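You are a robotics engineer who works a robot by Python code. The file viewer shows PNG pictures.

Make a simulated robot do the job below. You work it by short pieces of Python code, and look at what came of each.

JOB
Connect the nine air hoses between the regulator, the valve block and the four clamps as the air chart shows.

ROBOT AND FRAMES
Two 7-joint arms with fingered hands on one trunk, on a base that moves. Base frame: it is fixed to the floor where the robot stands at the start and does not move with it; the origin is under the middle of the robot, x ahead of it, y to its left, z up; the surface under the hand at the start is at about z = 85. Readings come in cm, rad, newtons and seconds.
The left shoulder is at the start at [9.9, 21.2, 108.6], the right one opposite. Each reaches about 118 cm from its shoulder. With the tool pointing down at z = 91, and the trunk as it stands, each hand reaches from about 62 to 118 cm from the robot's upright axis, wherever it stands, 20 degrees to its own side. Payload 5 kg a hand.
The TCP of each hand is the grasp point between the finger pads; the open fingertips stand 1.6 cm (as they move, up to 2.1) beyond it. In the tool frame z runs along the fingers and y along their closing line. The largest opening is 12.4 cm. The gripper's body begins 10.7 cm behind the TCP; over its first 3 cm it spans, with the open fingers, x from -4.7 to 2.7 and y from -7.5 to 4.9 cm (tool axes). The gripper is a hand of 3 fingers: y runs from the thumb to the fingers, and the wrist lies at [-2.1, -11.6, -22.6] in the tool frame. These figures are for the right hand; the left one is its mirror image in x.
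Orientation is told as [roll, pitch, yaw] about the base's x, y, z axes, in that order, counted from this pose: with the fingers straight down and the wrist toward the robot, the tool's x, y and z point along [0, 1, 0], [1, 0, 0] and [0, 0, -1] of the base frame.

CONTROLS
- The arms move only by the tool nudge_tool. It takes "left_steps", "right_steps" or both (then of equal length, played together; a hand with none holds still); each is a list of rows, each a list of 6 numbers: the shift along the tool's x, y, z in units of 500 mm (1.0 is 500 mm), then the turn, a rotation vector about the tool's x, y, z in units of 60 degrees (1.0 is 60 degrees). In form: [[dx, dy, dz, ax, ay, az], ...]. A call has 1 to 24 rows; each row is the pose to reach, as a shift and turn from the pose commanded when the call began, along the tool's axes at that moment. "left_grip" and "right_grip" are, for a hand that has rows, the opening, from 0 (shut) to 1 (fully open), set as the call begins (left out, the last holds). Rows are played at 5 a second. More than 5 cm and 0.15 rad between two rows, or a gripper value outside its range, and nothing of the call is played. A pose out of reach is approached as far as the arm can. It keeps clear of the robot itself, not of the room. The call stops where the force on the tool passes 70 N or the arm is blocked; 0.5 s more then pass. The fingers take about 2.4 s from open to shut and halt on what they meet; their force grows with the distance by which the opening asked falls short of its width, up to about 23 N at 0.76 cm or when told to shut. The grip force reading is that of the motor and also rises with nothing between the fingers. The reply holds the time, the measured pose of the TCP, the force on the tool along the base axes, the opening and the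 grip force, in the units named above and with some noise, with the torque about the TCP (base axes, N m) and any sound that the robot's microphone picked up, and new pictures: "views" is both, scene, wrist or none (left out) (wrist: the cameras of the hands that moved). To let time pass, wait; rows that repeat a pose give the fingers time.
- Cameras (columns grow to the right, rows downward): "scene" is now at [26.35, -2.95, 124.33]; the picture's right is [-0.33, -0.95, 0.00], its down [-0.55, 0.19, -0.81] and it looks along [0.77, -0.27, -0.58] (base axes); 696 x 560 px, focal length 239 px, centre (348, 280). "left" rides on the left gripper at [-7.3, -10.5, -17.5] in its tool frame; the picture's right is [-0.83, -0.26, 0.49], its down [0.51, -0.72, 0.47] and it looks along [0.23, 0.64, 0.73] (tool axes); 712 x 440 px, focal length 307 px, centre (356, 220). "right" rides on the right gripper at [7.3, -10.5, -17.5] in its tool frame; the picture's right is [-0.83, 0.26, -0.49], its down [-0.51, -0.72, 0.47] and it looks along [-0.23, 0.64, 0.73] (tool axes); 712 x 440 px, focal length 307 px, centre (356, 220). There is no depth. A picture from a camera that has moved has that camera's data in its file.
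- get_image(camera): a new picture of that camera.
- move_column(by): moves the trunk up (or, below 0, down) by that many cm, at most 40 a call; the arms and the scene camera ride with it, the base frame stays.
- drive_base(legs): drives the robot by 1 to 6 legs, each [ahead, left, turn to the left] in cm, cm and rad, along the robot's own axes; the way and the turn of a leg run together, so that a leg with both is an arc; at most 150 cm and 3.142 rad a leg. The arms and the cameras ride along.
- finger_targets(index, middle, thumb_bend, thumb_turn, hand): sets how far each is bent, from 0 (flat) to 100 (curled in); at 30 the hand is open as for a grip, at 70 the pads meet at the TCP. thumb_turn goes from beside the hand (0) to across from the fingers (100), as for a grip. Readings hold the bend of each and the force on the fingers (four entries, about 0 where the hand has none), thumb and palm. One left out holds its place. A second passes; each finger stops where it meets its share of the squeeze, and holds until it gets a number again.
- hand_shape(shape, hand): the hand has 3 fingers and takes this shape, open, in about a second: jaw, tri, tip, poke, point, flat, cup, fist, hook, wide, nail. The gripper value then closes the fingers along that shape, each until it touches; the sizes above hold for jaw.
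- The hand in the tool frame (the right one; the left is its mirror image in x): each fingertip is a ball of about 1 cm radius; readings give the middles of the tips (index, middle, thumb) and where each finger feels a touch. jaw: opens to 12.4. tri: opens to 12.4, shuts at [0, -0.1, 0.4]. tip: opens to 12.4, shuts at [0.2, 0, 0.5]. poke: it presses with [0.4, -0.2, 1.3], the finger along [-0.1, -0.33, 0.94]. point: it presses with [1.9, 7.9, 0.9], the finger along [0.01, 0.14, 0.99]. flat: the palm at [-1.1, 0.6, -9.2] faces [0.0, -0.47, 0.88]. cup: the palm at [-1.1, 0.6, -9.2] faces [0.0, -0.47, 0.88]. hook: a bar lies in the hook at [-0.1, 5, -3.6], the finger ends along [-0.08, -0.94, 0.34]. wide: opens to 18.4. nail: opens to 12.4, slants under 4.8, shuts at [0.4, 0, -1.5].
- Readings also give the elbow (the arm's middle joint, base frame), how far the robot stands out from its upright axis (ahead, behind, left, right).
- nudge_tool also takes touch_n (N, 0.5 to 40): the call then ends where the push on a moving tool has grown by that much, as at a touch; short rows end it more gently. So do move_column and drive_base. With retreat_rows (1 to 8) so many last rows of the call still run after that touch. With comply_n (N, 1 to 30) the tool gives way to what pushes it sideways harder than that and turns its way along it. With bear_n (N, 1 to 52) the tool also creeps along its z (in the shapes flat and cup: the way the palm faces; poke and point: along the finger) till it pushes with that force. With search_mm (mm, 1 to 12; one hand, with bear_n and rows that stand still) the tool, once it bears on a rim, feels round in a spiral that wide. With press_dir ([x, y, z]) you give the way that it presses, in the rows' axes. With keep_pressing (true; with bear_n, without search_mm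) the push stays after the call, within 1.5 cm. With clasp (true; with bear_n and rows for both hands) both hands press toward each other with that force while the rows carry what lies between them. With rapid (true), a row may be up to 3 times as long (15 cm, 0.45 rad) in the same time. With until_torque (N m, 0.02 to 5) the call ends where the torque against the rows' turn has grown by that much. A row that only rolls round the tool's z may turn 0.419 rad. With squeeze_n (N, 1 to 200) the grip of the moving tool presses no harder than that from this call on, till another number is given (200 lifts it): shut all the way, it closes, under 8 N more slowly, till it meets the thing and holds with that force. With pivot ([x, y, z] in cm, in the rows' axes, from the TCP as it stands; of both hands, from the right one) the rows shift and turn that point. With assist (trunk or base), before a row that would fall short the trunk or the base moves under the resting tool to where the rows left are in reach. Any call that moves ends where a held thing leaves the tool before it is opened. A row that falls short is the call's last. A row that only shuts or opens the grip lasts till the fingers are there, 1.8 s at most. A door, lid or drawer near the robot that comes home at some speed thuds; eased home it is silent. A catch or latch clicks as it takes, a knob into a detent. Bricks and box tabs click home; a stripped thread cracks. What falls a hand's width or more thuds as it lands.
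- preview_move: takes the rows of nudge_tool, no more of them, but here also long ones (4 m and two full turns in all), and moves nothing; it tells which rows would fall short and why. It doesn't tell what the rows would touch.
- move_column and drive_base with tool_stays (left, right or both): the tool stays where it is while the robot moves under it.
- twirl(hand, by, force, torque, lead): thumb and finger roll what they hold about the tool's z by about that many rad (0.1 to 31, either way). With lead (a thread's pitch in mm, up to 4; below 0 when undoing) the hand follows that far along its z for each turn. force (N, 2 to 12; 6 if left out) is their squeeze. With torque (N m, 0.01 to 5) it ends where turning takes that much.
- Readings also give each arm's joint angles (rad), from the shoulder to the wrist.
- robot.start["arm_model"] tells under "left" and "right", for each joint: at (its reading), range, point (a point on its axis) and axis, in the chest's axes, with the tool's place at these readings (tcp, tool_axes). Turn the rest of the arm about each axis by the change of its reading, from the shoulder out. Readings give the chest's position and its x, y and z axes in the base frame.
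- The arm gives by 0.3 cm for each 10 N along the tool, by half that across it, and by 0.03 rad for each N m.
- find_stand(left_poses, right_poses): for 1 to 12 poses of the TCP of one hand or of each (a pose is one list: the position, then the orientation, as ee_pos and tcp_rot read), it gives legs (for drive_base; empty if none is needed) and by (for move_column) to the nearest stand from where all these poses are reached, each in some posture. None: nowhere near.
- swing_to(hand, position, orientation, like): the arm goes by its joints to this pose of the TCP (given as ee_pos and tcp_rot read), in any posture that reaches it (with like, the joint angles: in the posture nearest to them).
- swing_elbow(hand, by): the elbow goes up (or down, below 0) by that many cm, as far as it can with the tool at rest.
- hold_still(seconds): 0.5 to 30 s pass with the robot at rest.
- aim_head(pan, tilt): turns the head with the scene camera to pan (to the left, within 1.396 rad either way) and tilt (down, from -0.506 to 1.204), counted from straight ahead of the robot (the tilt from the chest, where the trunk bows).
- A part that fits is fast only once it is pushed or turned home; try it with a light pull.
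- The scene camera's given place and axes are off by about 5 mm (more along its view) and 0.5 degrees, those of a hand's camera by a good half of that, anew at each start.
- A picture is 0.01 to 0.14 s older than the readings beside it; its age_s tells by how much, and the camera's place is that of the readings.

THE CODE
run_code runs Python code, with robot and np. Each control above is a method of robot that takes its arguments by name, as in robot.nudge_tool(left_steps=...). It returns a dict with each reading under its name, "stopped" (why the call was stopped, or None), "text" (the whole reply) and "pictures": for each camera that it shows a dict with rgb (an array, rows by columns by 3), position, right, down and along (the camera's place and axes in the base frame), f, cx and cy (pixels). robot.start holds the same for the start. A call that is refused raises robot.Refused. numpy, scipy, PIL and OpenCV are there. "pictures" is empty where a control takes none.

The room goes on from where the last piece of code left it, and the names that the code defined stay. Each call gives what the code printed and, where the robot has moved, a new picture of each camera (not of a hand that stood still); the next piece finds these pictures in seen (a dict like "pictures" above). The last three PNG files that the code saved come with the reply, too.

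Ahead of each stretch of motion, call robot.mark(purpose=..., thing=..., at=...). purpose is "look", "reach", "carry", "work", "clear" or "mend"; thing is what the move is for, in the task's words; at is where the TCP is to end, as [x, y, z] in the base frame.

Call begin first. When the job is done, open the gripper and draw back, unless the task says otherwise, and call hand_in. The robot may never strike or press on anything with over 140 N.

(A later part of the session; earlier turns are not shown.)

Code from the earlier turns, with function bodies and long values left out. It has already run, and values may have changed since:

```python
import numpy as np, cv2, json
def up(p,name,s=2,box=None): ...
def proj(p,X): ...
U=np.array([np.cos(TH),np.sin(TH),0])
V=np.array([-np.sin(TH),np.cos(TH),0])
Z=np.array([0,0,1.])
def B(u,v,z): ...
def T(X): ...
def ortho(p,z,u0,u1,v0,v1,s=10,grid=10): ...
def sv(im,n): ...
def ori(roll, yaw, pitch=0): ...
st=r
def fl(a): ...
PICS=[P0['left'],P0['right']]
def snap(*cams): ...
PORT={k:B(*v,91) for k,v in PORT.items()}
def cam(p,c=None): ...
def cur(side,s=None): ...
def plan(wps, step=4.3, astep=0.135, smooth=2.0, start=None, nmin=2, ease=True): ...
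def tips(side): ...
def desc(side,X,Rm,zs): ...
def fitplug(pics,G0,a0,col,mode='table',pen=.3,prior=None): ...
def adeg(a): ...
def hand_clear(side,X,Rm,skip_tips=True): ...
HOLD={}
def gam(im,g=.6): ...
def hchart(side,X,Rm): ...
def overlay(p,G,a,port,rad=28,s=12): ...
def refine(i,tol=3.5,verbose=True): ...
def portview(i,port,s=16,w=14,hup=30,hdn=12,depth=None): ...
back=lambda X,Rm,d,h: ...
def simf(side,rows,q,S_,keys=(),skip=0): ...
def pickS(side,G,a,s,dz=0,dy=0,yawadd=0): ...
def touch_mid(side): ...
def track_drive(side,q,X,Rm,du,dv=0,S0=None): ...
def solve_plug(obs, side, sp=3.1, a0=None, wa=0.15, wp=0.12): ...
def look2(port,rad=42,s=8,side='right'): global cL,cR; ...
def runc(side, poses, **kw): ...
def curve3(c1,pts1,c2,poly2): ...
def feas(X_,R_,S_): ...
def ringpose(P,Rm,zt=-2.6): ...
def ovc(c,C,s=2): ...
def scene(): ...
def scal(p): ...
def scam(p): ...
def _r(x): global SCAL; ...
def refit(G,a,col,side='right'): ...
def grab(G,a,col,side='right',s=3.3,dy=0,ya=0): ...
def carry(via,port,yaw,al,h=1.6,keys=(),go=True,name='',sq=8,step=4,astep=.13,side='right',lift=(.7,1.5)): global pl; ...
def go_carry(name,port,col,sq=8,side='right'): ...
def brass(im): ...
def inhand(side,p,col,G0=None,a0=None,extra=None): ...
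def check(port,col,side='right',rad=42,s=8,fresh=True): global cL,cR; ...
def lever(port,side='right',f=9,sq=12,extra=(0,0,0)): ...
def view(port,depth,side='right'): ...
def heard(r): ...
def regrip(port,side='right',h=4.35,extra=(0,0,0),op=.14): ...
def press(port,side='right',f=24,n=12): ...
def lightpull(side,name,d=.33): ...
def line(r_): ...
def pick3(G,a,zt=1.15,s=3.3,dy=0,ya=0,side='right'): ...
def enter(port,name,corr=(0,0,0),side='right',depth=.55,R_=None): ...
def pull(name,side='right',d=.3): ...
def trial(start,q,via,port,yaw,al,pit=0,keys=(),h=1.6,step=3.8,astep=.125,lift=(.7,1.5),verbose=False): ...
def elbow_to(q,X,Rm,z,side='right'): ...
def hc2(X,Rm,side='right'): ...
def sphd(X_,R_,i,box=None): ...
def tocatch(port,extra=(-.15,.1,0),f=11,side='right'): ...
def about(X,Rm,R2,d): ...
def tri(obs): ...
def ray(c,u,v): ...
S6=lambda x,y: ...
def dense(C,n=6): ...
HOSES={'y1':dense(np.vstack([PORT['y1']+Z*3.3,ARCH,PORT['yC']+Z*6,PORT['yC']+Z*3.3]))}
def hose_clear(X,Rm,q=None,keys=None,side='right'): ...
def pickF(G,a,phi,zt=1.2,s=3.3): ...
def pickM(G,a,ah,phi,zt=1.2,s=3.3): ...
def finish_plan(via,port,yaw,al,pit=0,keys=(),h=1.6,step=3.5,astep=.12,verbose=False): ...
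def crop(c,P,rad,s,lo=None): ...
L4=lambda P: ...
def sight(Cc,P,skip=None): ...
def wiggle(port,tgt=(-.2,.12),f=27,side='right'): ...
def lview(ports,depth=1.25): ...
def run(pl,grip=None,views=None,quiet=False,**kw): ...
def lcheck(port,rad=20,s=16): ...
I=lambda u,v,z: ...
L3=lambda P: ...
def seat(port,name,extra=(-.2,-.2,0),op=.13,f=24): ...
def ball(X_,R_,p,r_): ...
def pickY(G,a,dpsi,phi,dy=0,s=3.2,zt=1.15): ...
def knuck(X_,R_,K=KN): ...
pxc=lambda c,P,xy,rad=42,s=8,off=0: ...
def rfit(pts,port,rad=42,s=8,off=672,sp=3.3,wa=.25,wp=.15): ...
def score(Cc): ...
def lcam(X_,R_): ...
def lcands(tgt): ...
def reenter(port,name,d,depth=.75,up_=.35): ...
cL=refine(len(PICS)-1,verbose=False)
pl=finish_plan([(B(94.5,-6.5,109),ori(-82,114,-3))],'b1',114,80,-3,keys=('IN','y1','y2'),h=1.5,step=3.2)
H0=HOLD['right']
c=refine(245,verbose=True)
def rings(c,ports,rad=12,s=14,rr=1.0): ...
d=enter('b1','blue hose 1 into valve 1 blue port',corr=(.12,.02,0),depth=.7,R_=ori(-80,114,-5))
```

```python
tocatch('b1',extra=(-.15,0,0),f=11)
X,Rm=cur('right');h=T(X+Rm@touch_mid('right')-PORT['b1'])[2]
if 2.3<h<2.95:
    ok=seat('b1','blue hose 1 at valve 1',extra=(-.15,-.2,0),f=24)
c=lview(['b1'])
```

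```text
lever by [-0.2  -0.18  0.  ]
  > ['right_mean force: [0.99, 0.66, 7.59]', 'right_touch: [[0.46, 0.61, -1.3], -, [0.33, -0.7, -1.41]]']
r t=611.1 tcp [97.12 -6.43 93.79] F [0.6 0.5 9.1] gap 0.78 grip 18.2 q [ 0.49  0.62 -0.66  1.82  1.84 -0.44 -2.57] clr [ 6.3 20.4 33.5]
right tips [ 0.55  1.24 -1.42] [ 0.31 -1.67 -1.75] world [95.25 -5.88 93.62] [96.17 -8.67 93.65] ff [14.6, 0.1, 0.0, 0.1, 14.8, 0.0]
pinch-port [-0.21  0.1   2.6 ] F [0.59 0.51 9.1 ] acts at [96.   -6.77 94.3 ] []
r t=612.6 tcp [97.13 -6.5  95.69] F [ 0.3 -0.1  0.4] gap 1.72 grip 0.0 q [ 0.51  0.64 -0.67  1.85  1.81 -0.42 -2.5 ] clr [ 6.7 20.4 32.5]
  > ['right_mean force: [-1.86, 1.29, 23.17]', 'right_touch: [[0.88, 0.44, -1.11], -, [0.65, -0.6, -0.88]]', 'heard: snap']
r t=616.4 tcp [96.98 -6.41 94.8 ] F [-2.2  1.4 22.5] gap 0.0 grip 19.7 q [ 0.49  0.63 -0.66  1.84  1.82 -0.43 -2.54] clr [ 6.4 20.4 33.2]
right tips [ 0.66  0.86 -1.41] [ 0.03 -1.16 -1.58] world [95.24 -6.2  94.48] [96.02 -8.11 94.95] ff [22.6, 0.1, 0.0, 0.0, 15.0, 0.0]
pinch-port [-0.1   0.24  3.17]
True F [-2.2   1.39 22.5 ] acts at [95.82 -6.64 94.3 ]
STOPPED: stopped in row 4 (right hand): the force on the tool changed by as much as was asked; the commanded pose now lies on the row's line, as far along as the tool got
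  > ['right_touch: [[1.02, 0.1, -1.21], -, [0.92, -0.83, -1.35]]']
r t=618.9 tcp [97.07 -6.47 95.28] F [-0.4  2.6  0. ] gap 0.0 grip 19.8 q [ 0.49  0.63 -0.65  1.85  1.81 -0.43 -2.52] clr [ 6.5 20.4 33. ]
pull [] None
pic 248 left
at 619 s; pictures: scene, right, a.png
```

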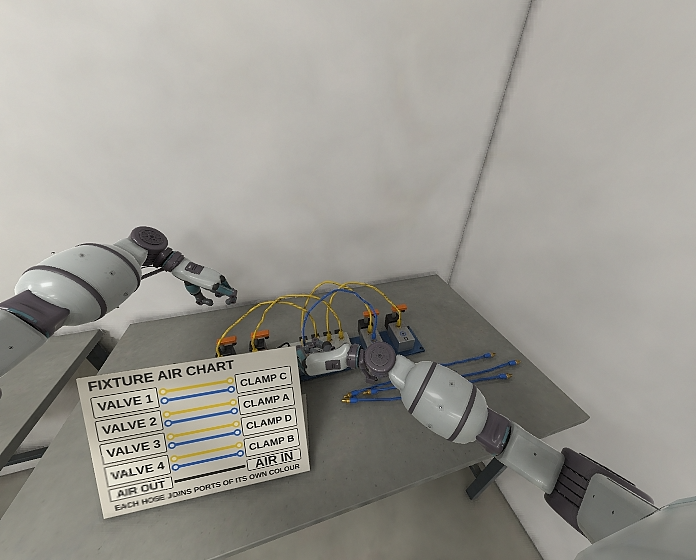

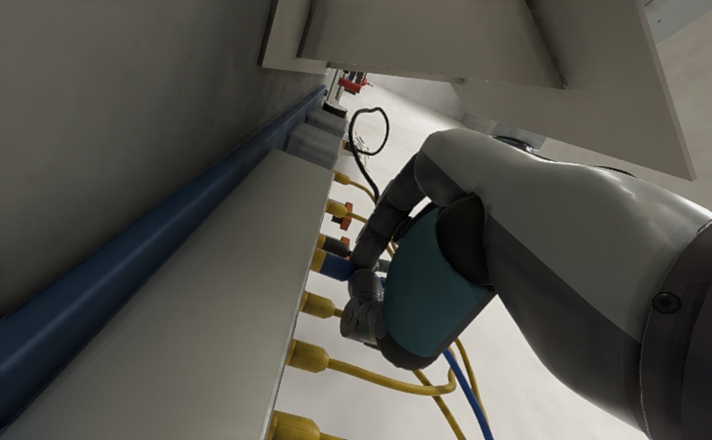

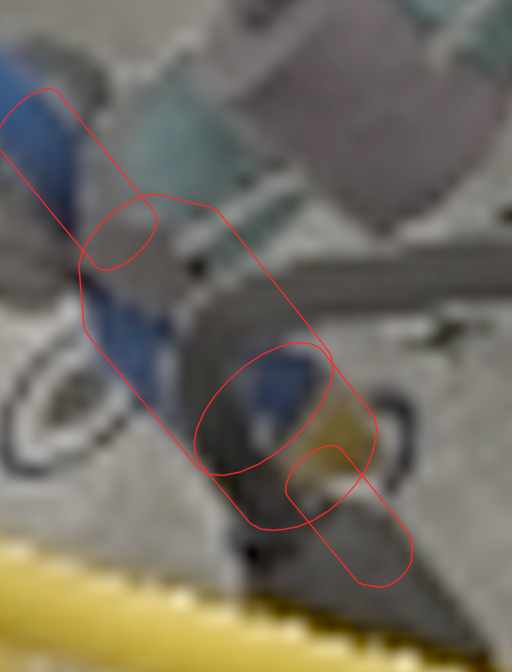

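```python
c244=cam(PICS[244]);c243=refine(243,verbose=False)
sv(np.hstack([gam(ortho(c244,85.75,75,89,-30,-12,36,1),.8),gam(ortho(c243,85.75,75,89,-30,-12,36,1),.8)]),'a.png')
out=[]
for G0,ang_ in[((80.8,-18.3),76),((82.9,-19.2),98),((81.9,-25),88)]:
    a0=B(np.cos(np.radians(ang_)),np.sin(np.radians(ang_)),0);G_,a_,ov,s=fitplug([c244],B(*G0,85.75),a0,'b');print(T(G_),adeg(a_),s);out.append((G_,a_,ov))
sv(np.hstack([o[2] for o in out]),'b.png')
```

```text
[ 80.72 -18.53  85.75] 78.45324926231274 2.4101133346557617
[ 82.56 -19.38  85.75] 97.03088969916945 2.595759630203247
[ 82.48 -24.79  85.75] 107.56176232987073 1.0155901908874512
at 619 s; pictures: a.png, b.png
```

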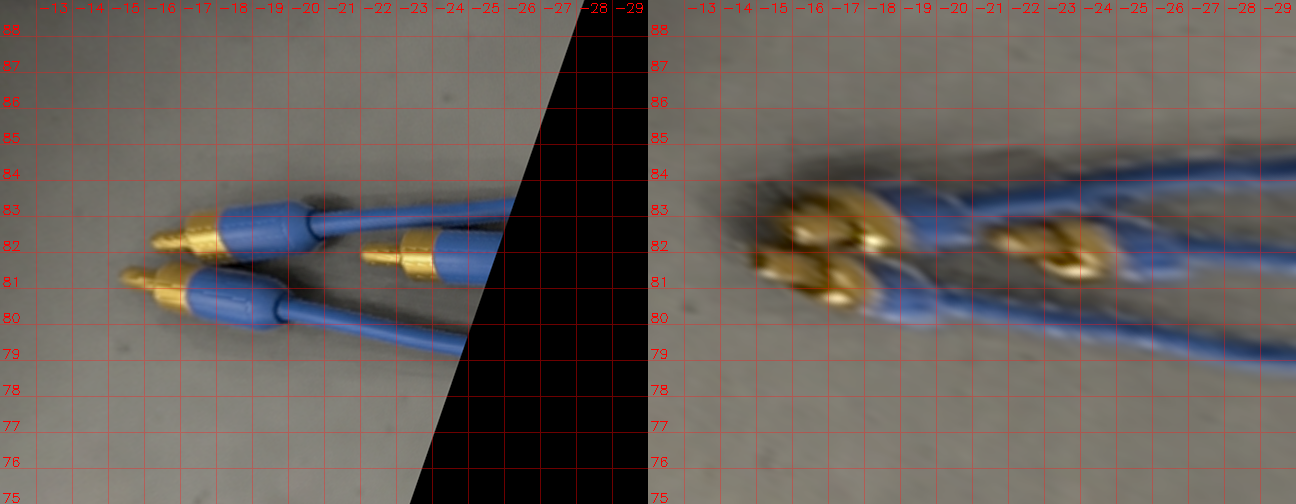

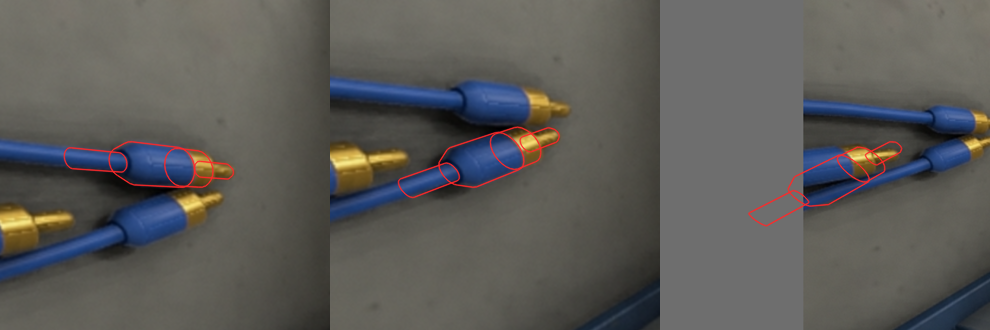

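```python
G4,a4=out[0][:2];G3_,a3_=out[1][:2]
X,Rm=cur('right');q=np.array(st['right_joint angles'])
Rp=ori(0,-10);IDX=np.array([.4,2.05,-1.45])
Xh=B(81.5,-20.8,90.5)-Rp@IDX
W=[back(X,Rm,1.5,.4),back(X,Rm,4.5,2.5),(B(87,-19,100),ori(-38,100)),(B(80.5,-22,95),ori(-10,40)),(Xh,Rp)]
pl=plan({'right':W},step=3.8,astep=.13)
s_=simf('right',pl['right'],q,st,('IN','y1','y2'),skip=2);print(s_,T(Xh),min(hchart('right',*x) for x in pl['right']))
qh=s_['q']
pk=pickS('right',G4-U*3,a4,3.3);Xp=np.r_[pk[0][:2],84.5];s2=simf('right',[(Xp,pk[1])],qh,st);print(s2)
HOLD['right']=(np.array([.8,-.2,-1.2]),np.array([1,-.06,0.03])/np.linalg.norm([1,-.06,.03]))
# the new blue arch, roughly
HOSES['b1']=HOSES['y1']+U*np.interp(HOSES['y1'][:,2],[94,100,111],[-3.8,-3.8,-2])[:,None]
viaA=[(B(82,-20,96),ori(-12,45)),(B(88,-18,103),ori(-35,95)),(B(93,-6,105),ori(-54,130)),(B(96.5,9,104),ori(-66,134))]
for ez in(None,104,108):
    q0=s2['q'] if ez is None else elbow_to(s2['q'],Xp,pk[1],ez)
    for yaw,al in[(128,74),(134,74)]:
        print(ez,yaw,al,end=' ');p_,s3=trial((Xp,pk[1]),q0,viaA,'bA',yaw,al,0,keys=('IN','yA','yB','b1'));print('   hose',min(hose_clear(*x,keys=('b1','y1','y2','y4')) for x in p_['right']))
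```

```text
{'q': array([ 0.26,  0.52, -0.48,  2.32,  0.03, -1.63,  0.82]), 'mg': np.float64(0.16), 'cl': array([ 4.1, 19.5, 20.8]), 'dq': np.float64(0.39), 'bad': 0, 'hb': 5.8, 'pc': np.float64(7.6), 'n': 25, 'elb': array([ 38., -48.,  94.])} [ 79.41 -20.84  89.05] 4.091194563597524
{'q': array([ 0.19,  0.49, -0.53,  2.28, -0.07, -1.56,  0.87]), 'mg': np.float64(0.23), 'cl': array([ 7.6, 17.9, 38.4]), 'dq': np.float64(0.1), 'bad': 0, 'hb': 1.3, 'pc': 9, 'n': 1, 'elb': array([ 35., -47.,  93.])}
None 128 74 {'q': array([ 0.76,  0.26, -0.9 ,  1.64,  1.37, -0.6 , -2.17]), 'mg': np.float64(0.15), 'cl': array([ 0.3,  1.1, 22.5]), 'dq': np.float64(0.17), 'bad': 0, 'hb': 3.0, 'pc': np.float64(1.7), 'n': 34, 'elb': array([ 59., -36.,  98.])} | seated hb 1.6 pc 1.2 cl [ 2.7  1.2 50.1] hchart 0.3
   hose (1.9, 8)
None 134 74 {'q': array([ 0.78,  0.25, -0.88,  1.59,  1.53, -0.71, -2.34]), 'mg': np.float64(0.15), 'cl': array([ 0.3,  2.2, 22.5]), 'dq': np.float64(0.17), 'bad': 0, 'hb': 1.6, 'pc': np.float64(1.6), 'n': 34, 'elb': array([ 60., -35.,  98.])} | seated hb 0.3 pc 1.1 cl [ 4.8  2.3 50.6] hchart 0.3
   hose (1.8, 8)
104 128 74 {'q': array([ 1.02,  0.39, -1.26,  1.64,  1.56, -0.31, -2.1 ]), 'mg': np.float64(0.15), 'cl': array([ 0.3,  2.6, 18.4]), 'dq': np.float64(0.22), 'bad': 0, 'hb': 3.0, 'pc': np.float64(1.7), 'n': 34, 'elb': array([ 66., -41., 106.])} | seated hb 1.6 pc 1.2 cl [ 2.7  2.9 44.8] hchart 0.3
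   hose (1.9, 8)
104 134 74 {'q': array([ 0.98,  0.36, -1.17,  1.59,  1.78, -0.47, -2.37]), 'mg': np.float64(0.15), 'cl': array([ 0.3,  3.6, 18.4]), 'dq': np.float64(0.22), 'bad': 0, 'hb': 1.6, 'pc': np.float64(1.6), 'n': 34, 'elb': array([ 65., -40., 104.])} | seated hb 0.3 pc 1.1 cl [ 4.8  3.7 45.9] hchart 0.3
   hose (1.8, 8)
108 128 74 {'q': array([ 1.12,  0.41, -1.4 ,  1.64,  1.68, -0.2 , -2.13]), 'mg': np.float64(0.15), 'cl': array([ 0.3,  2.6, 17.9]), 'dq': np.float64(0.24), 'bad': 0, 'hb': 3.0, 'pc': np.float64(1.7), 'n': 34, 'elb': array([ 69., -42., 109.])} | seated hb 1.6 pc 1.2 cl [ 2.7  3.1 43.9] hchart 0.3
   hose (1.9, 8)
108 134 74 {'q': array([ 1.04,  0.39, -1.26,  1.59,  1.89, -0.4 , -2.42]), 'mg': np.float64(0.15), 'cl': array([ 0.3,  3.9, 17.9]), 'dq': np.float64(0.24), 'bad': 0, 'hb': 1.6, 'pc': np.float64(1.6), 'n': 34, 'elb': array([ 67., -41., 107.])} | seated hb 0.3 pc 1.1 cl [ 4.8  4.  45. ] hchart 0.3
   hose (1.8, 8)
at 619 s; pictures: none, as the robot has not moved
```

```python
for n in ['CH','CHP','CHART']:
    if n in globals(): print(n,np.round(globals()[n],1) if not callable(globals()[n]) else '')
def pclr(X_,R_): return hchart('right',X_,R_),hose_clear(X_,R_,keys=('b1','y1','y2','y3','y4'))[0],hand_clear('right',X_,R_)[0]
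for v in(-16,-10,-4,2,8,14):
    best=[]
    for u in np.arange(88,101,1.):
        for z in(99,102,105,108,111):
            for al in(45,55,65,74):
                for yaw in(110,120,130,140):
                    X_,R_=B(u,v,z),ori(-al,yaw);c_=pclr(X_,R_);best.append((round(min(c_),1),u,z,al,yaw))
    best.sort(reverse=True);print(v,best[:3],[b for b in best if b[2]<=102][:3])
```

```text
-16 [(9.0, np.float64(94.0), 111, 65, 120), (9.0, np.float64(93.0), 111, 74, 130), (9.0, np.float64(93.0), 111, 65, 130)] [(9.0, np.float64(91.0), 102, 74, 120), (9.0, np.float64(91.0), 102, 65, 130), (9.0, np.float64(91.0), 102, 55, 130)]
-10 [(np.float64(6.9), np.float64(90.0), 99, 74, 140), (6.8, np.float64(97.0), 111, 45, 110), (np.float64(6.8), np.float64(95.0), 111, 45, 140)] [(np.float64(6.9), np.float64(90.0), 99, 74, 140), (6.7, np.float64(92.0), 102, 74, 140), (np.float64(6.7), np.float64(91.0), 102, 74, 140)]
-4 [(6.8, np.float64(98.0), 111, 45, 110), (6.2, np.float64(98.0), 111, 45, 120), (np.float64(6.2), np.float64(97.0), 111, 45, 110)] [(np.float64(3.1), np.float64(95.0), 102, 55, 130), (np.float64(3.1), np.float64(94.0), 102, 65, 140), (np.float64(3.1), np.float64(94.0), 102, 45, 140)]
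2 [(7.5, np.float64(99.0), 111, 45, 110), (7.1, np.float64(99.0), 111, 45, 120), (np.float64(6.8), np.float64(98.0), 111, 45, 110)] [(4.3, np.float64(99.0), 102, 45, 110), (4.3, np.float64(98.0), 102, 45, 120), (4.1, np.float64(100.0), 102, 45, 110)]
8 [(7.1, np.float64(99.0), 111, 45, 120), (np.float64(6.8), np.float64(100.0), 111, 45, 110), (np.float64(6.6), np.float64(98.0), 111, 45, 140)] [(3.9, np.float64(98.0), 102, 45, 120), (3.8, np.float64(97.0), 102, 74, 140), (3.8, np.float64(97.0), 102, 65, 140)]
14 [(7.5, np.float64(100.0), 111, 45, 120), (7.1, np.float64(99.0), 111, 45, 140), (6.9, np.float64(100.0), 111, 45, 130)] [(np.float64(4.3), np.float64(98.0), 102, 45, 130), (4.1, np.float64(99.0), 102, 45, 120), (np.float64(4.1), np.float64(97.0), 102, 45, 140)]
at 619 s; pictures: none, as the robot has not moved
```

```python
X,Rm=cur('right');q=np.array(st['right_joint angles'])
Rp=ori(0,4);THB=np.array([.35,-2.9,-1.55])
Xh=B(81.5,-20.7,90.8)-Rp@THB
W=[back(X,Rm,1.5,.4),back(X,Rm,4.5,2.5),(B(87.5,-20,100),ori(-38,100)),(B(84.5,-23,95.5),ori(-10,45)),(Xh,Rp)]
plh=plan({'right':W},step=3.8,astep=.13)
s_=simf('right',plh['right'],q,st,('IN','y1','y2'),skip=2);print(s_,T(Xh))
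qh=s_['q'];Xd=np.r_[Xh[:2],84.6];print('down',hand_clear('right',Xd,Rp),hc2(Xd,Rp))
pk=pickS('right',G3_,a3_,3.3);Xp=np.r_[pk[0][:2],84.5];s2=simf('right',[(Xp,pk[1])],qh,st);print(s2)
viaA=[(B(84,-22,97),ori(-14,50)),(B(90.5,-17,105),ori(-37,100)),(B(96,-4,107.5),ori(-50,122)),(B(98,9,104.5),ori(-58,130))]
for ez in(None,100,104):
    q0=s2['q'] if ez is None else elbow_to(s2['q'],Xp,pk[1],ez)
    for yaw,al in[(128,74),(131,74),(131,70)]:
        print(ez,yaw,al,end=' ');p_,s3=trial((Xp,pk[1]),q0,viaA,'bA',yaw,al,0,keys=('IN','yA','yB','b1'));print('   hose',min(hose_clear(*x,keys=('b1','y1','y2','y4')) for x in p_['right']))
```

```text
{'q': array([ 0.38,  0.62, -0.51,  2.22,  0.26, -1.47,  0.67]), 'mg': np.float64(0.27), 'cl': array([ 4.2, 19.8, 20.3]), 'dq': np.float64(0.37), 'bad': 0, 'hb': 2.7, 'pc': np.float64(7.4), 'n': 24, 'elb': array([ 43., -52.,  97.])} [ 84.42 -20.85  89.25]
down (1.4, 1, 16) (1.4, 1, 16, 14.9)
{'q': array([ 0.32,  0.63, -0.55,  2.18,  0.23, -1.35,  0.65]), 'mg': np.float64(0.33), 'cl': array([ 9.3, 19.5, 32.9]), 'dq': np.float64(0.12), 'bad': 0, 'hb': 1.3, 'pc': 9, 'n': 1, 'elb': array([ 40., -53.,  97.])}
None 128 74 {'q': array([ 0.79,  0.27, -0.93,  1.64,  1.39, -0.58, -2.16]), 'mg': np.float64(0.23), 'cl': array([ 2.3,  1.3, 22.7]), 'dq': np.float64(0.15), 'bad': 0, 'hb': 3.0, 'pc': np.float64(1.7), 'n': 30, 'elb': array([ 60., -36.,  98.])} | seated hb 1.6 pc 1.2 cl [ 2.7  1.4 49.4] hchart 2.3
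   hose (1.9, 8)
None 131 74 {'q': array([ 0.79,  0.27, -0.91,  1.61,  1.48, -0.63, -2.26]), 'mg': np.float64(0.23), 'cl': array([ 2.3,  1.8, 22.7]), 'dq': np.float64(0.15), 'bad': 0, 'hb': 2.3, 'pc': np.float64(1.6), 'n': 30, 'elb': array([ 60., -36.,  98.])} | seated hb 1.2 pc 1.1 cl [ 3.7  1.9 49.8] hchart 2.3
   hose (1.9, 8)
None 131 70 {'q': array([ 0.83,  0.27, -0.93,  1.61,  1.42, -0.67, -2.14]), 'mg': np.float64(0.23), 'cl': array([ 2.3,  1.5, 22.7]), 'dq': np.float64(0.16), 'bad': 0, 'hb': 3.1, 'pc': np.float64(1.4), 'n': 30, 'elb': array([ 61., -36.,  99.])} | seated hb 1.5 pc 0.9 cl [ 4.2  1.7 49.8] hchart 2.3
   hose (1.7, 8)
100 128 74 {'q': array([ 0.84,  0.31, -1.  ,  1.64,  1.42, -0.52, -2.14]), 'mg': np.float64(0.23), 'cl': array([ 2.3,  1.7, 21.3]), 'dq': np.float64(0.16), 'bad': 0, 'hb': 3.0, 'pc': np.float64(1.7), 'n': 30, 'elb': array([ 61., -38., 100.])} | seated hb 1.6 pc 1.2 cl [ 2.7  1.9 48. ] hchart 2.3
   hose (1.9, 8)
100 131 74 {'q': array([ 0.84,  0.3 , -0.98,  1.61,  1.52, -0.57, -2.25]), 'mg': np.float64(0.23), 'cl': array([ 2.3,  2.2, 21.3]), 'dq': np.float64(0.16), 'bad': 0, 'hb': 2.3, 'pc': np.float64(1.6), 'n': 30, 'elb': array([ 61., -37., 100.])} | seated hb 1.2 pc 1.1 cl [ 3.7  2.3 48.5] hchart 2.3
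   hose (1.9, 8)
100 131 70 {'q': array([ 0.87,  0.3 , -1.01,  1.61,  1.47, -0.61, -2.13]), 'mg': np.float64(0.23), 'cl': array([ 2.3,  1.9, 21.2]), 'dq': np.float64(0.16), 'bad': 0, 'hb': 3.1, 'pc': np.float64(1.4), 'n': 30, 'elb': array([ 63., -37., 101.])} | seated hb 1.5 pc 0.9 cl [ 4.2  2.1 48.5] hchart 2.3
   hose (1.7, 8)
104 128 74 {'q': array([ 0.92,  0.35, -1.12,  1.64,  1.48, -0.42, -2.12]), 'mg': np.float64(0.23), 'cl': array([ 2.3,  2.3, 19.7]), 'dq': np.float64(0.17), 'bad': 0, 'hb': 3.0, 'pc': np.float64(1.7), 'n': 30, 'elb': array([ 64., -40., 102.])} | seated hb 1.6 pc 1.2 cl [ 2.7  2.4 46.3] hchart 2.3
   hose (1.9, 8)
104 131 74 {'q': array([ 0.91,  0.34, -1.08,  1.61,  1.59, -0.49, -2.25]), 'mg': np.float64(0.23), 'cl': array([ 2.3,  2.7, 19.7]), 'dq': np.float64(0.17), 'bad': 0, 'hb': 2.3, 'pc': np.float64(1.6), 'n': 30, 'elb': array([ 63., -39., 102.])} | seated hb 1.2 pc 1.1 cl [ 3.7  2.8 46.9] hchart 2.3
   hose (1.9, 8)
104 131 70 {'q': array([ 0.95,  0.34, -1.11,  1.61,  1.54, -0.52, -2.12]), 'mg': np.float64(0.23), 'cl': array([ 2.3,  2.4, 19.7]), 'dq': np.float64(0.17), 'bad': 0, 'hb': 3.1, 'pc': np.float64(1.4), 'n': 30, 'elb': array([ 65., -39., 103.])} | seated hb 1.5 pc 0.9 cl [ 4.2  2.5 46.9] hchart 2.3
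   hose (1.7, 8)
at 619 s; pictures: none, as the robot has not moved
```

```python
robot.mark(purpose='clear',thing='blue hose 1 at valve 1',at=fl(W[1][0]))
r=run({'right':[(X,Rm)]*2+plh['right'][:3]},grip={'right':.15},quiet=True)
robot.mark(purpose='reach',thing='blue hose 2 (valve 2 to clamp A), left plug',at=fl(Xh))
r=run({'right':plh['right'][3:]},grip={'right':.27});tips('right')
snap('left','right');cL=refine(len(PICS)-2,verbose=False);cR=cam(PICS[-1])
G3_,a3_,ov3,s3=fitplug([cR],G3_,a3_,'b');G4,a4,ov4,s4=fitplug([cR],G4,a4,'b');print(T(G3_),adeg(a3_),T(G4),adeg(a4))
sv(np.hstack([gam(ortho(cR,85.75,76,88,-28,-12,36,1),.8),np.vstack([cv2.resize(ov3,(216,216)),cv2.resize(ov4,(216,216))])]),'a.png');sv(portview(cL,'b1',depth=1.25),'b.png')
```

```text
r t=625.8 tcp [ 84.46 -20.98  89.26] F [0.4 0.2 1.2] gap 3.3 grip 0.0 q [ 0.39  0.62 -0.52  2.22  0.27 -1.47  0.68] clr [ 9.7 19.9 33. ]
right tips [ 0.4   2.64 -1.36] [ 0.26 -2.69 -1.67] world [ 87.07 -20.4   90.62] [ 81.76 -20.89  90.93] ff [0.0, 0.0, 0.0, 0.0, 0.0, 0.0]
pic 249 left
pic 250 right
[ 82.58 -18.84  85.75] 96.74412715983536 [ 80.77 -18.03  85.75] 78.67952095772539
at 626 s; pictures: scene, right, a.png, b.png
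```

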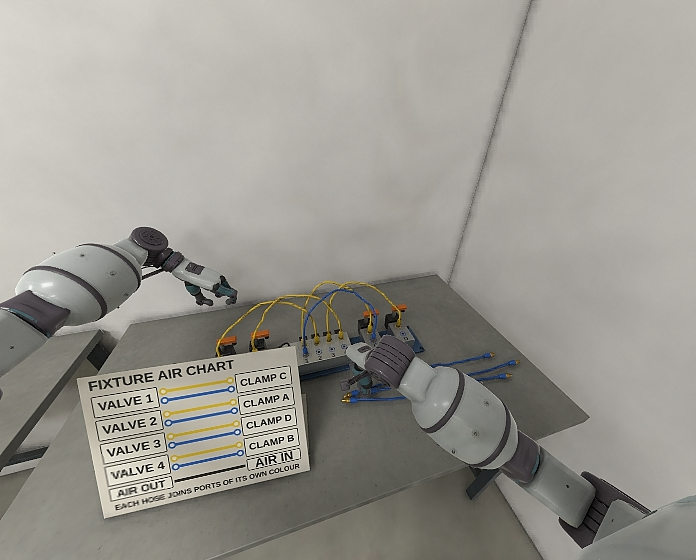

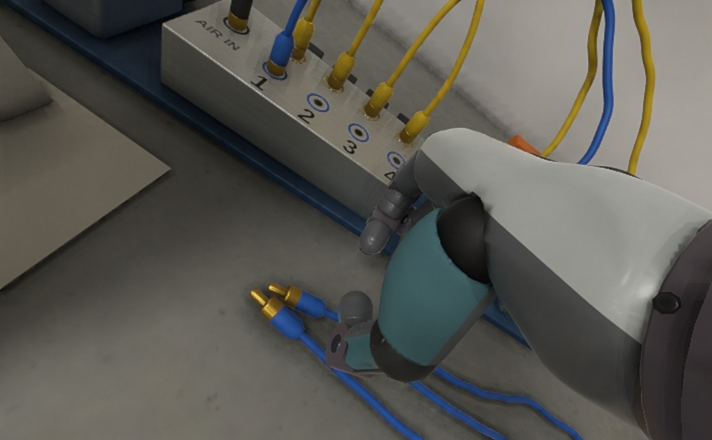

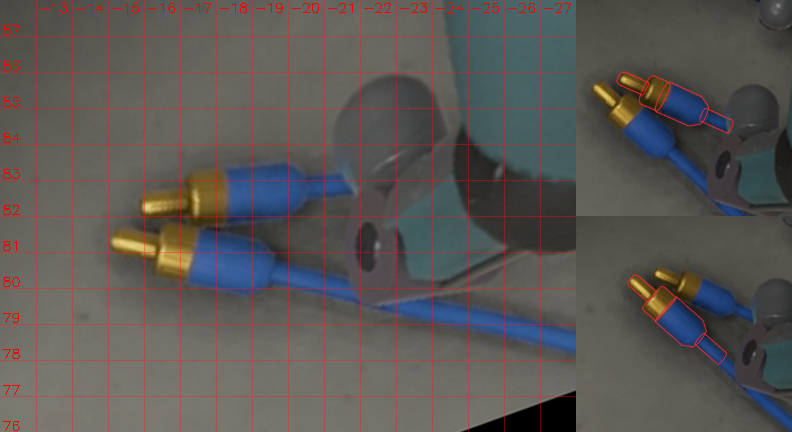

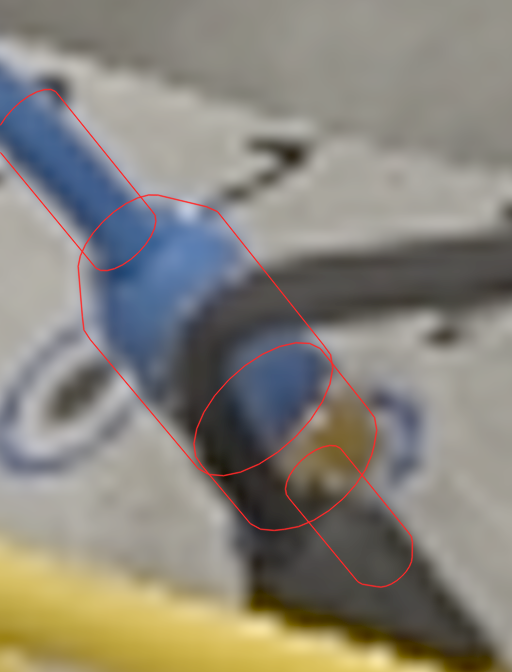

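```python
X,Rm=cur('right');th=np.array(st['right_fingertips'][2]);Rp=ori(0,6)
Xd=B(81.35,-20.45,0)-Rp@th;Xd[2]=84.8
robot.mark(purpose='reach',thing='blue hose 2, left plug: thumb between the hoses',at=fl(Xd))
r=run({'right':desc('right',Xd,Rp,[87.6,86.3,85.4,84.8])},touch_n=4);tips('right')
X,Rm=cur('right')
if X[2]<85.25:
    pk=pickS('right',G3_,a3_,3.3);X1=X.copy();X1+=U*(T(pk[0])[0]-T(X)[0]-.3);X1[2]=84.85
    robot.mark(purpose='work',thing='push the neighbouring blue plug aside',at=fl(X1))
    r=run({'right':[(X+(X1-X)*k/4,Rp) for k in(1,2,3,4)]},grip={'right':.38},touch_n=6);tips('right')
snap('left','right');cL=refine(len(PICS)-2,verbose=False);cR=cam(PICS[-1])
sv(gam(ortho(cR,85.75,73,88,-28,-12,36,1),.8),'a.png')
```

```text
> ['right_touch: [-, -, [1.01, -3.39, -1.13]]']
r t=628.0 tcp [ 84.13 -20.38  84.91] F [ 0.3 -1.2  2.8] gap 3.32 grip 0.0 q [ 0.34  0.62 -0.55  2.16  0.24 -1.37  0.66] clr [ 8.9 19.1 33.3]
right tips [ 0.4   2.64 -1.36] [ 0.26 -2.69 -1.67] world [ 86.72 -19.71  86.27] [ 81.43 -20.4   86.58] ff [0.0, 0.0, 0.0, 0.0, 2.1, 0.1]
  > ['right_touch: [-, -, [1.08, -4.53, -1.11]]']
r t=629.4 tcp [ 82.5  -20.43  84.87] F [ 0.2 -0.4  3.1] gap 4.73 grip 0.1 q [ 0.31  0.64 -0.54  2.19  0.23 -1.36  0.66] clr [ 9.8 19.9 32.6]
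right tips [ 0.3   3.3  -1.34] [ 0.26 -3.63 -1.77] world [ 85.74 -19.77  86.22] [ 78.86 -20.59  86.63] ff [0.0, 0.1, 0.0, 0.1, 0.5, 0.0]
pic 251 left
pic 252 right
at 630 s; pictures: scene, right, a.png
```

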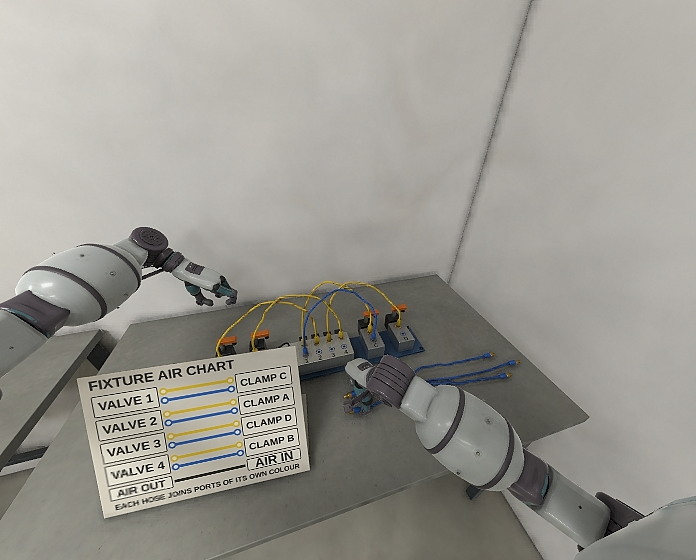

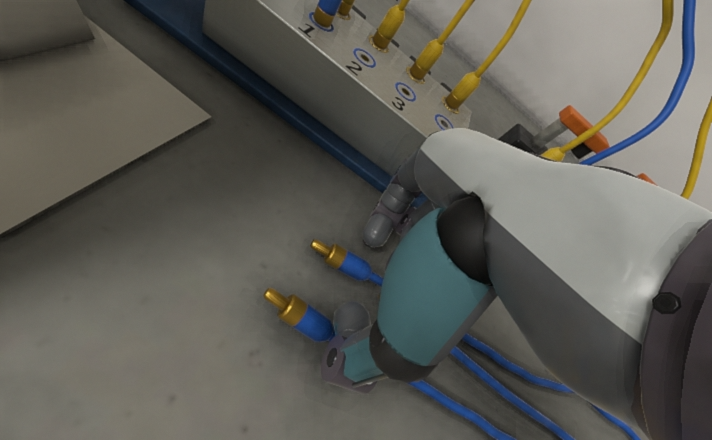

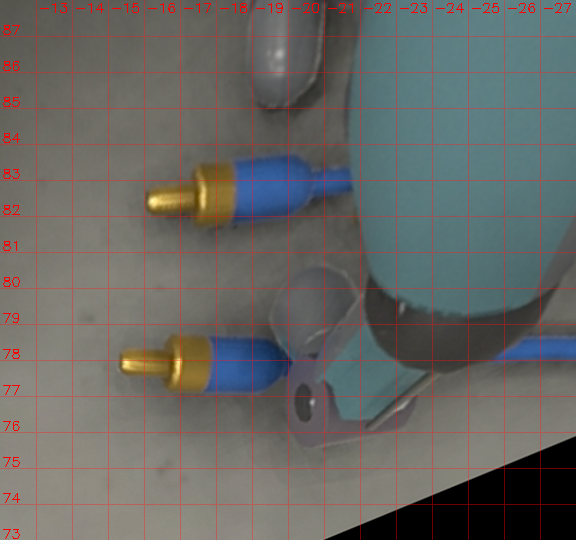

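```python
G,a,ov,s3=fitplug([cR],G3_,a3_,'b');print(T(G),adeg(a))
pk=pickS('right',G,a,3.3);X,Rm=cur('right')
robot.mark(purpose='reach',thing='blue hose 2, left plug',at=fl(np.r_[pk[0][:2],84.85]))
Xa=np.r_[pk[0][:2],85.45]
r=run({'right':[(X+Z*.6,Rm),((X+Xa)/2+Z*.4,pk[1]),(Xa,pk[1])]},grip={'right':.17},quiet=True)
r=run({'right':desc('right',pk[0],pk[1],[84.95,84.85,84.85])},bear_n=3,quiet=True);print('down',T(cur('right')[0]),st['right_wrist_force'],st.get('right_touch'))
r=run({'right':[cur('right')]*5},grip={'right':0},bear_n=3,squeeze_n=5);tips('right')
snap('right');g,aa,_=inhand('right',PICS[-1],'b');X,Rm=cur('right');sv(overlay(cam(PICS[-1]),X+Rm@g,Rm@aa,PORT['bA'],42,8),'a.png')
```

```text
[ 82.71 -19.01  85.75] 96.5326711277399
down [ 82.97 -19.64  84.85] [1.3, -0.9, 5.8] [None, None, [0.6, -4.09, -1.23]]
  > ['right_mean force: [0.02, -0.56, 2.92]', 'right_touch: [[0.49, 0.43, -1.16], -, [0.24, -1.15, -1.22]]']
r t=634.2 tcp [ 82.95 -19.65  84.81] F [ 0.1 -0.1  3. ] gap 0.68 grip 5.3 q [ 0.32  0.62 -0.55  2.18  0.23 -1.37  0.66] clr [ 9.  19.1 33.3]
right tips [ 0.62  1.22 -1.44] [ 0.2  -1.65 -1.75] world [ 84.09 -18.9   86.25] [ 81.29 -19.64  86.56] ff [4.8, 0.0, 0.0, 0.0, 5.4, 0.0]
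pic 253 right
inhand G [ 0.76 -0.36 -1.19] a [ 1.   -0.03  0.01] tip [ 3.76 -0.44 -1.15] touch [ 0.36 -0.36 -1.19] cost 0.84
at 635 s; pictures: scene, right, a.png
```

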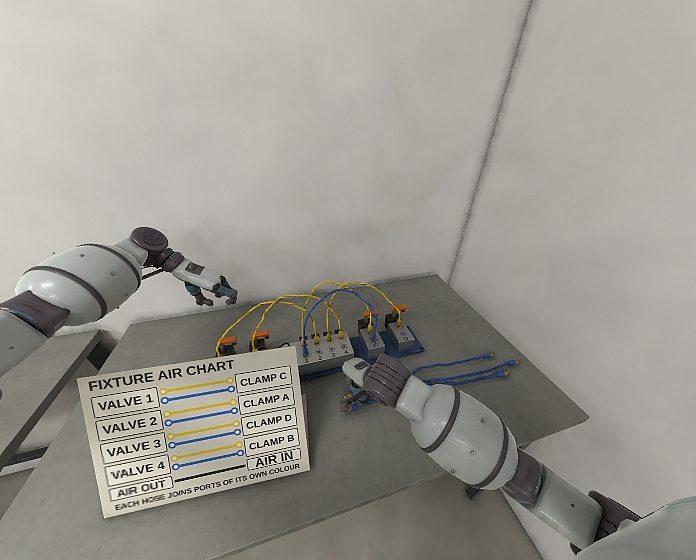

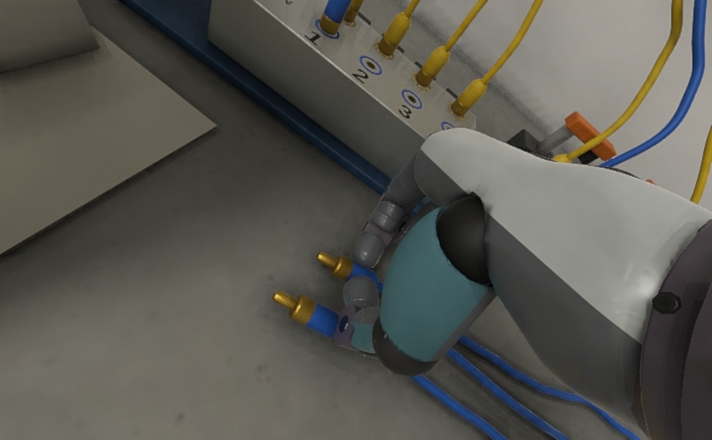

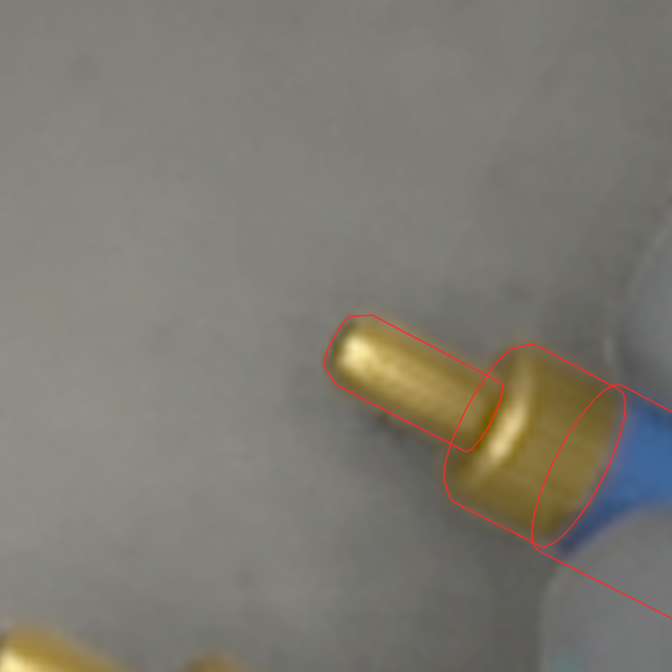

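```python
HOLD['right']=(g,aa);X,Rm=cur('right')
robot.mark(purpose='carry',thing='blue hose 2 to clamp A blue port',at=fl(PORT['bA']+Z*5))
r=run({'right':[(X+Z*d,Rm) for d in(.7,1.5,2.8)]},grip={'right':0},squeeze_n=11);print(touch_mid('right'))
r=robot.swing_elbow(hand='right',by=11);st=r;print(T(np.array(r['right_elbow'])),r['right_joint angles'],touch_mid('right'),T(cur('right')[0]))
for yaw,al in[(128,74),(131,74),(131,71)]:
    pl=finish_plan(viaA,'bA',yaw,al,0,keys=('IN','yA','yB','b1'),step=3.8,astep=.125,h=1.8)
    print('  hchart',round(min(hchart('right',*x) for x in pl['right']),1),'hose',min(hose_clear(*x,keys=('b1','y1','y2','y4')) for x in pl['right']),'k',min(hose_clear(*x,keys=('k',)) for x in pl['right']))
```

```text
> ['right_touch: [[0.3, 0.56, -1.09], -, [0.25, -0.82, -1.09]]']
r t=635.8 tcp [ 82.95 -19.54  87.57] F [-0.2 -0.1 -0.4] gap 0.64 grip 4.4 q [ 0.35  0.62 -0.54  2.22  0.25 -1.42  0.66] clr [ 9.5 19.5 33.3]
[ 0.28 -0.13 -1.09]
[ 49.13 -61.27 107.5 ] [0.672, 0.871, -0.963, 2.224, 0.33, -1.319, 1.023] [ 0.24 -0.07 -1.02] [ 83.03 -19.5   87.5 ]
{'q': array([ 0.99,  0.38, -1.21,  1.64,  1.54, -0.35, -2.1 ]), 'mg': np.float64(0.23), 'cl': array([ 2.2,  2.3, 18.9]), 'dq': np.float64(0.18), 'bad': 0, 'hb': 3.1, 'pc': np.float64(1.7), 'n': 28, 'elb': array([ 65., -41., 105.])} hose (-1.4, 10) | seated (1.6, 1, 2) pc 1.2 cl [ 2.7  2.7 44.9] [ 0.94  0.38 -1.2   1.62  1.6  -0.35 -2.21] tilt 15
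  hchart 2.3 hose (1.9, 8) k (-1.4, 10)
{'q': array([ 0.96,  0.36, -1.16,  1.61,  1.66, -0.43, -2.25]), 'mg': np.float64(0.23), 'cl': array([ 2.2,  3. , 18.9]), 'dq': np.float64(0.18), 'bad': 0, 'hb': 2.4, 'pc': np.float64(1.7), 'n': 28, 'elb': array([ 65., -40., 104.])} hose (-1.3, 10) | seated (1.6, 1, 2) pc 1.1 cl [ 3.6  3.2 45.5] [ 0.92  0.36 -1.15  1.59  1.7  -0.43 -2.34] tilt 15
  hchart 2.3 hose (1.9, 8) k (-1.3, 10)
{'q': array([ 1.  ,  0.36, -1.19,  1.61,  1.61, -0.44, -2.15]), 'mg': np.float64(0.23), 'cl': array([ 2.2,  2.7, 18.9]), 'dq': np.float64(0.18), 'bad': 0, 'hb': 3.0, 'pc': np.float64(1.5), 'n': 28, 'elb': array([ 66., -40., 105.])} hose (-1.0, 10) | seated (1.7, 1, 2) pc 0.9 cl [ 4.   3.  45.3] [ 0.96  0.37 -1.18  1.6   1.65 -0.44 -2.23] tilt 18
  hchart 2.2 hose (1.7, 8) k (-1.0, 10)
at 637 s; pictures: scene, right
```

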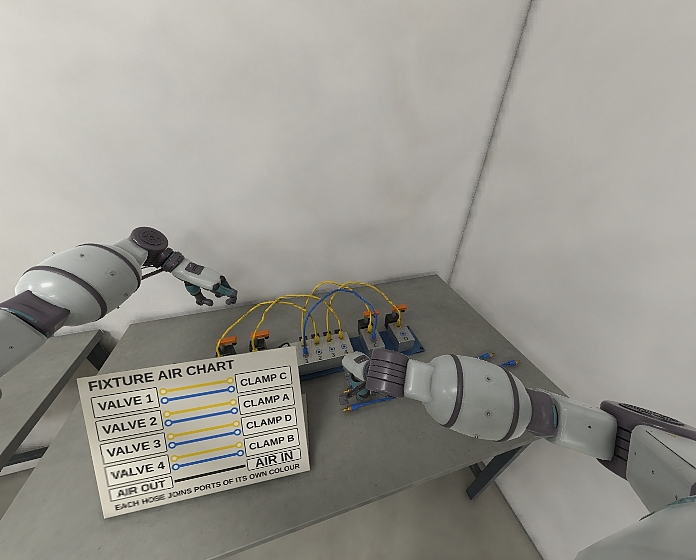

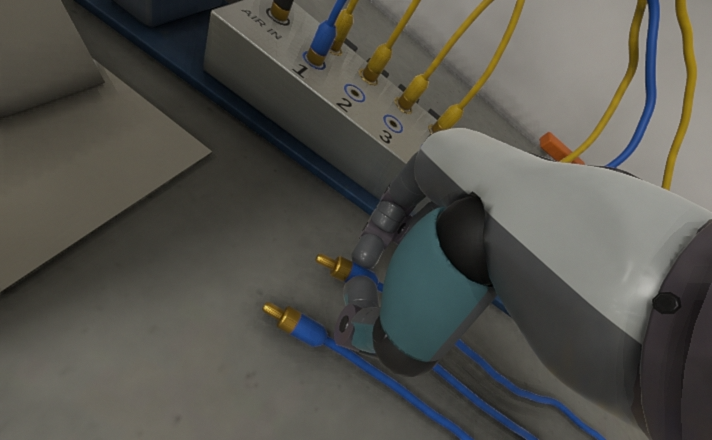

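```python
print(st['right_grip_force'],st['right_finger_gap'],st['right_finger forces'])
pl=finish_plan(viaA,'bA',131,74,0,keys=('IN','yA','yB','b1'),step=3.8,astep=.125,h=1.8)
rows=pl['right'];print([T(x[0]).round(0).tolist() for x in rows[-10:]])
r=run({'right':rows[:3]},grip={'right':0},squeeze_n=11)
if st['right_grip_force']>8 and touch_mid('right')[2]>-1.5:
    r=run({'right':rows[3:-3]})
    check('bA','b');up({'rgb':gam(cL['rgb'])},'b.png',2);up(scene(),'c.png',4,(200,210,540,420))
```

```text
4.9 0.6 [6.2, 0.0, 0.0, 0.0, 6.8, 0.0]
{'q': array([ 0.96,  0.36, -1.16,  1.61,  1.66, -0.43, -2.25]), 'mg': np.float64(0.23), 'cl': array([ 2.2,  3. , 18.9]), 'dq': np.float64(0.18), 'bad': 0, 'hb': 2.4, 'pc': np.float64(1.7), 'n': 28, 'elb': array([ 65., -40., 104.])} hose (-1.3, 10) | seated (1.6, 1, 2) pc 1.1 cl [ 3.6  3.2 45.5] [ 0.92  0.36 -1.15  1.59  1.7  -0.43 -2.34] tilt 15
[[95.0, -5.0, 107.0], [96.0, -2.0, 107.0], [97.0, 2.0, 106.0], [97.0, 5.0, 105.0], [98.0, 9.0, 104.0], [98.0, 12.0, 103.0], [98.0, 15.0, 101.0], [97.0, 18.0, 99.0], [97.0, 19.0, 97.0], [97.0, 20.0, 96.0]]
  > ['right_touch: [[0.44, 0.55, -0.99], -, [0.14, -0.85, -1.14]]']
r t=638.6 tcp [ 83.04 -20.41  90.18] F [-0.6  0.1  0. ] gap 0.6 grip 5.5 q [ 0.73  0.94 -0.98  2.25  0.42 -1.23  0.81] clr [12.8 22.1 22.6]
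at 639 s; pictures: scene, right
```

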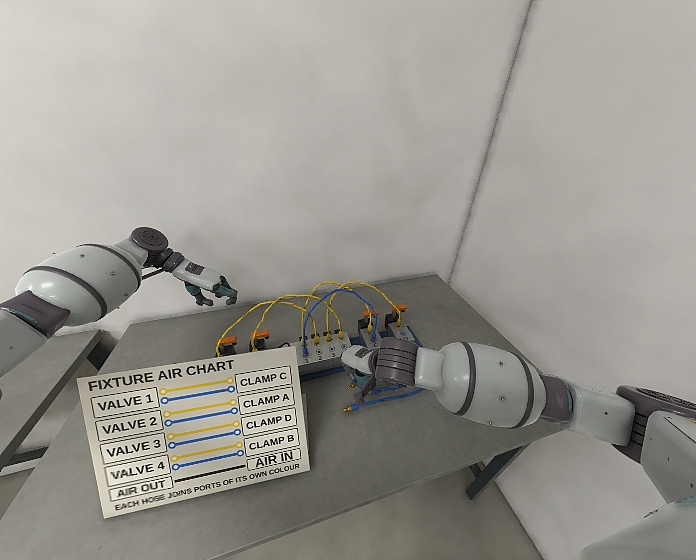

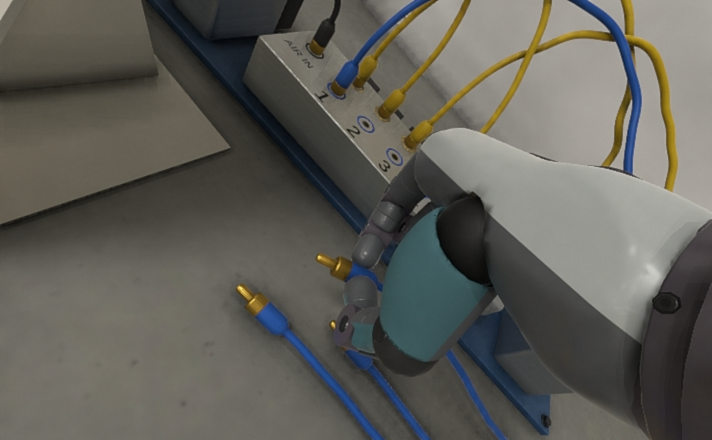

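```python
X,Rm=cur('right');Rp=ori(0,6.5);Xd=B(84.1,-19.0,84.85)
print(hand_clear('right',Xd-Z*.4,Rp))
robot.mark(purpose='mend',thing='blue hose 2, left plug: pinch it deeper',at=fl(Xd))
pl=plan({'right':[(Xd+Z*1.2,Rp)]},step=3,astep=.12,smooth=1.2)
r=run({'right':pl['right']+[(Xd+Z*.5,Rp),(Xd,Rp)]},touch_n=4)
X,Rm=cur('right')
r=run({'right':[(X,Rm),(X-Z*.1,Rm),(X-Z*.2,Rm),(X-Z*.3,Rm)]},grip={'right':.15},quiet=True)
r=run({'right':[cur('right')]*2},bear_n=3,quiet=True);print('down',T(cur('right')[0]),st['right_wrist_force'],st.get('right_touch'))
r=run({'right':[cur('right')]*5},grip={'right':0},bear_n=3,squeeze_n=5);tips('right')
snap('right');g,aa,_=inhand('right',PICS[-1],'b');X,Rm=cur('right');sv(overlay(cam(PICS[-1]),X+Rm@g,Rm@aa,PORT['bA'],42,8),'a.png')
```

```text
(1.2, 1, 16)
  > ['right_touch: [[0.44, 0.51, -1.03], -, [0.07, -0.77, -1.08]]']
r t=641.5 tcp [ 84.28 -18.88  84.92] F [-0.3  0.2 -1. ] gap 0.62 grip 5.0 q [ 0.67  0.84 -0.97  2.16  0.31 -1.28  1.  ] clr [ 7.9 18.7 25.8]
down [ 84.24 -18.9   84.54] [0.8, -0.3, 2.1] [[1.02, 1.42, -0.5], None, None]
  > ['right_mean force: [0.6, 0.2, 2.02]', 'right_touch: [[0.69, 0.84, -1.12], -, [0.31, -0.71, -1.38]]']
r t=646.2 tcp [ 84.22 -19.01  84.45] F [ 0.6 -0.   3.1] gap 1.08 grip 5.2 q [ 0.67  0.84 -0.99  2.15  0.3  -1.27  1.02] clr [ 7.8 18.6 25.8]
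right tips [ 0.56  1.45 -1.46] [ 0.29 -1.67 -1.77] world [ 85.6  -18.29  85.91] [ 82.53 -18.92  86.23] ff [5.9, 0.0, 0.0, 0.0, 3.4, 0.1]
pic 254 right
inhand G [ 0.71  0.03 -1.17] a [ 1.   -0.04 -0.02] tip [ 3.71 -0.1  -1.24] touch [ 0.5   0.07 -1.25] cost 0.87
at 646 s; pictures: scene, right, a.png
```

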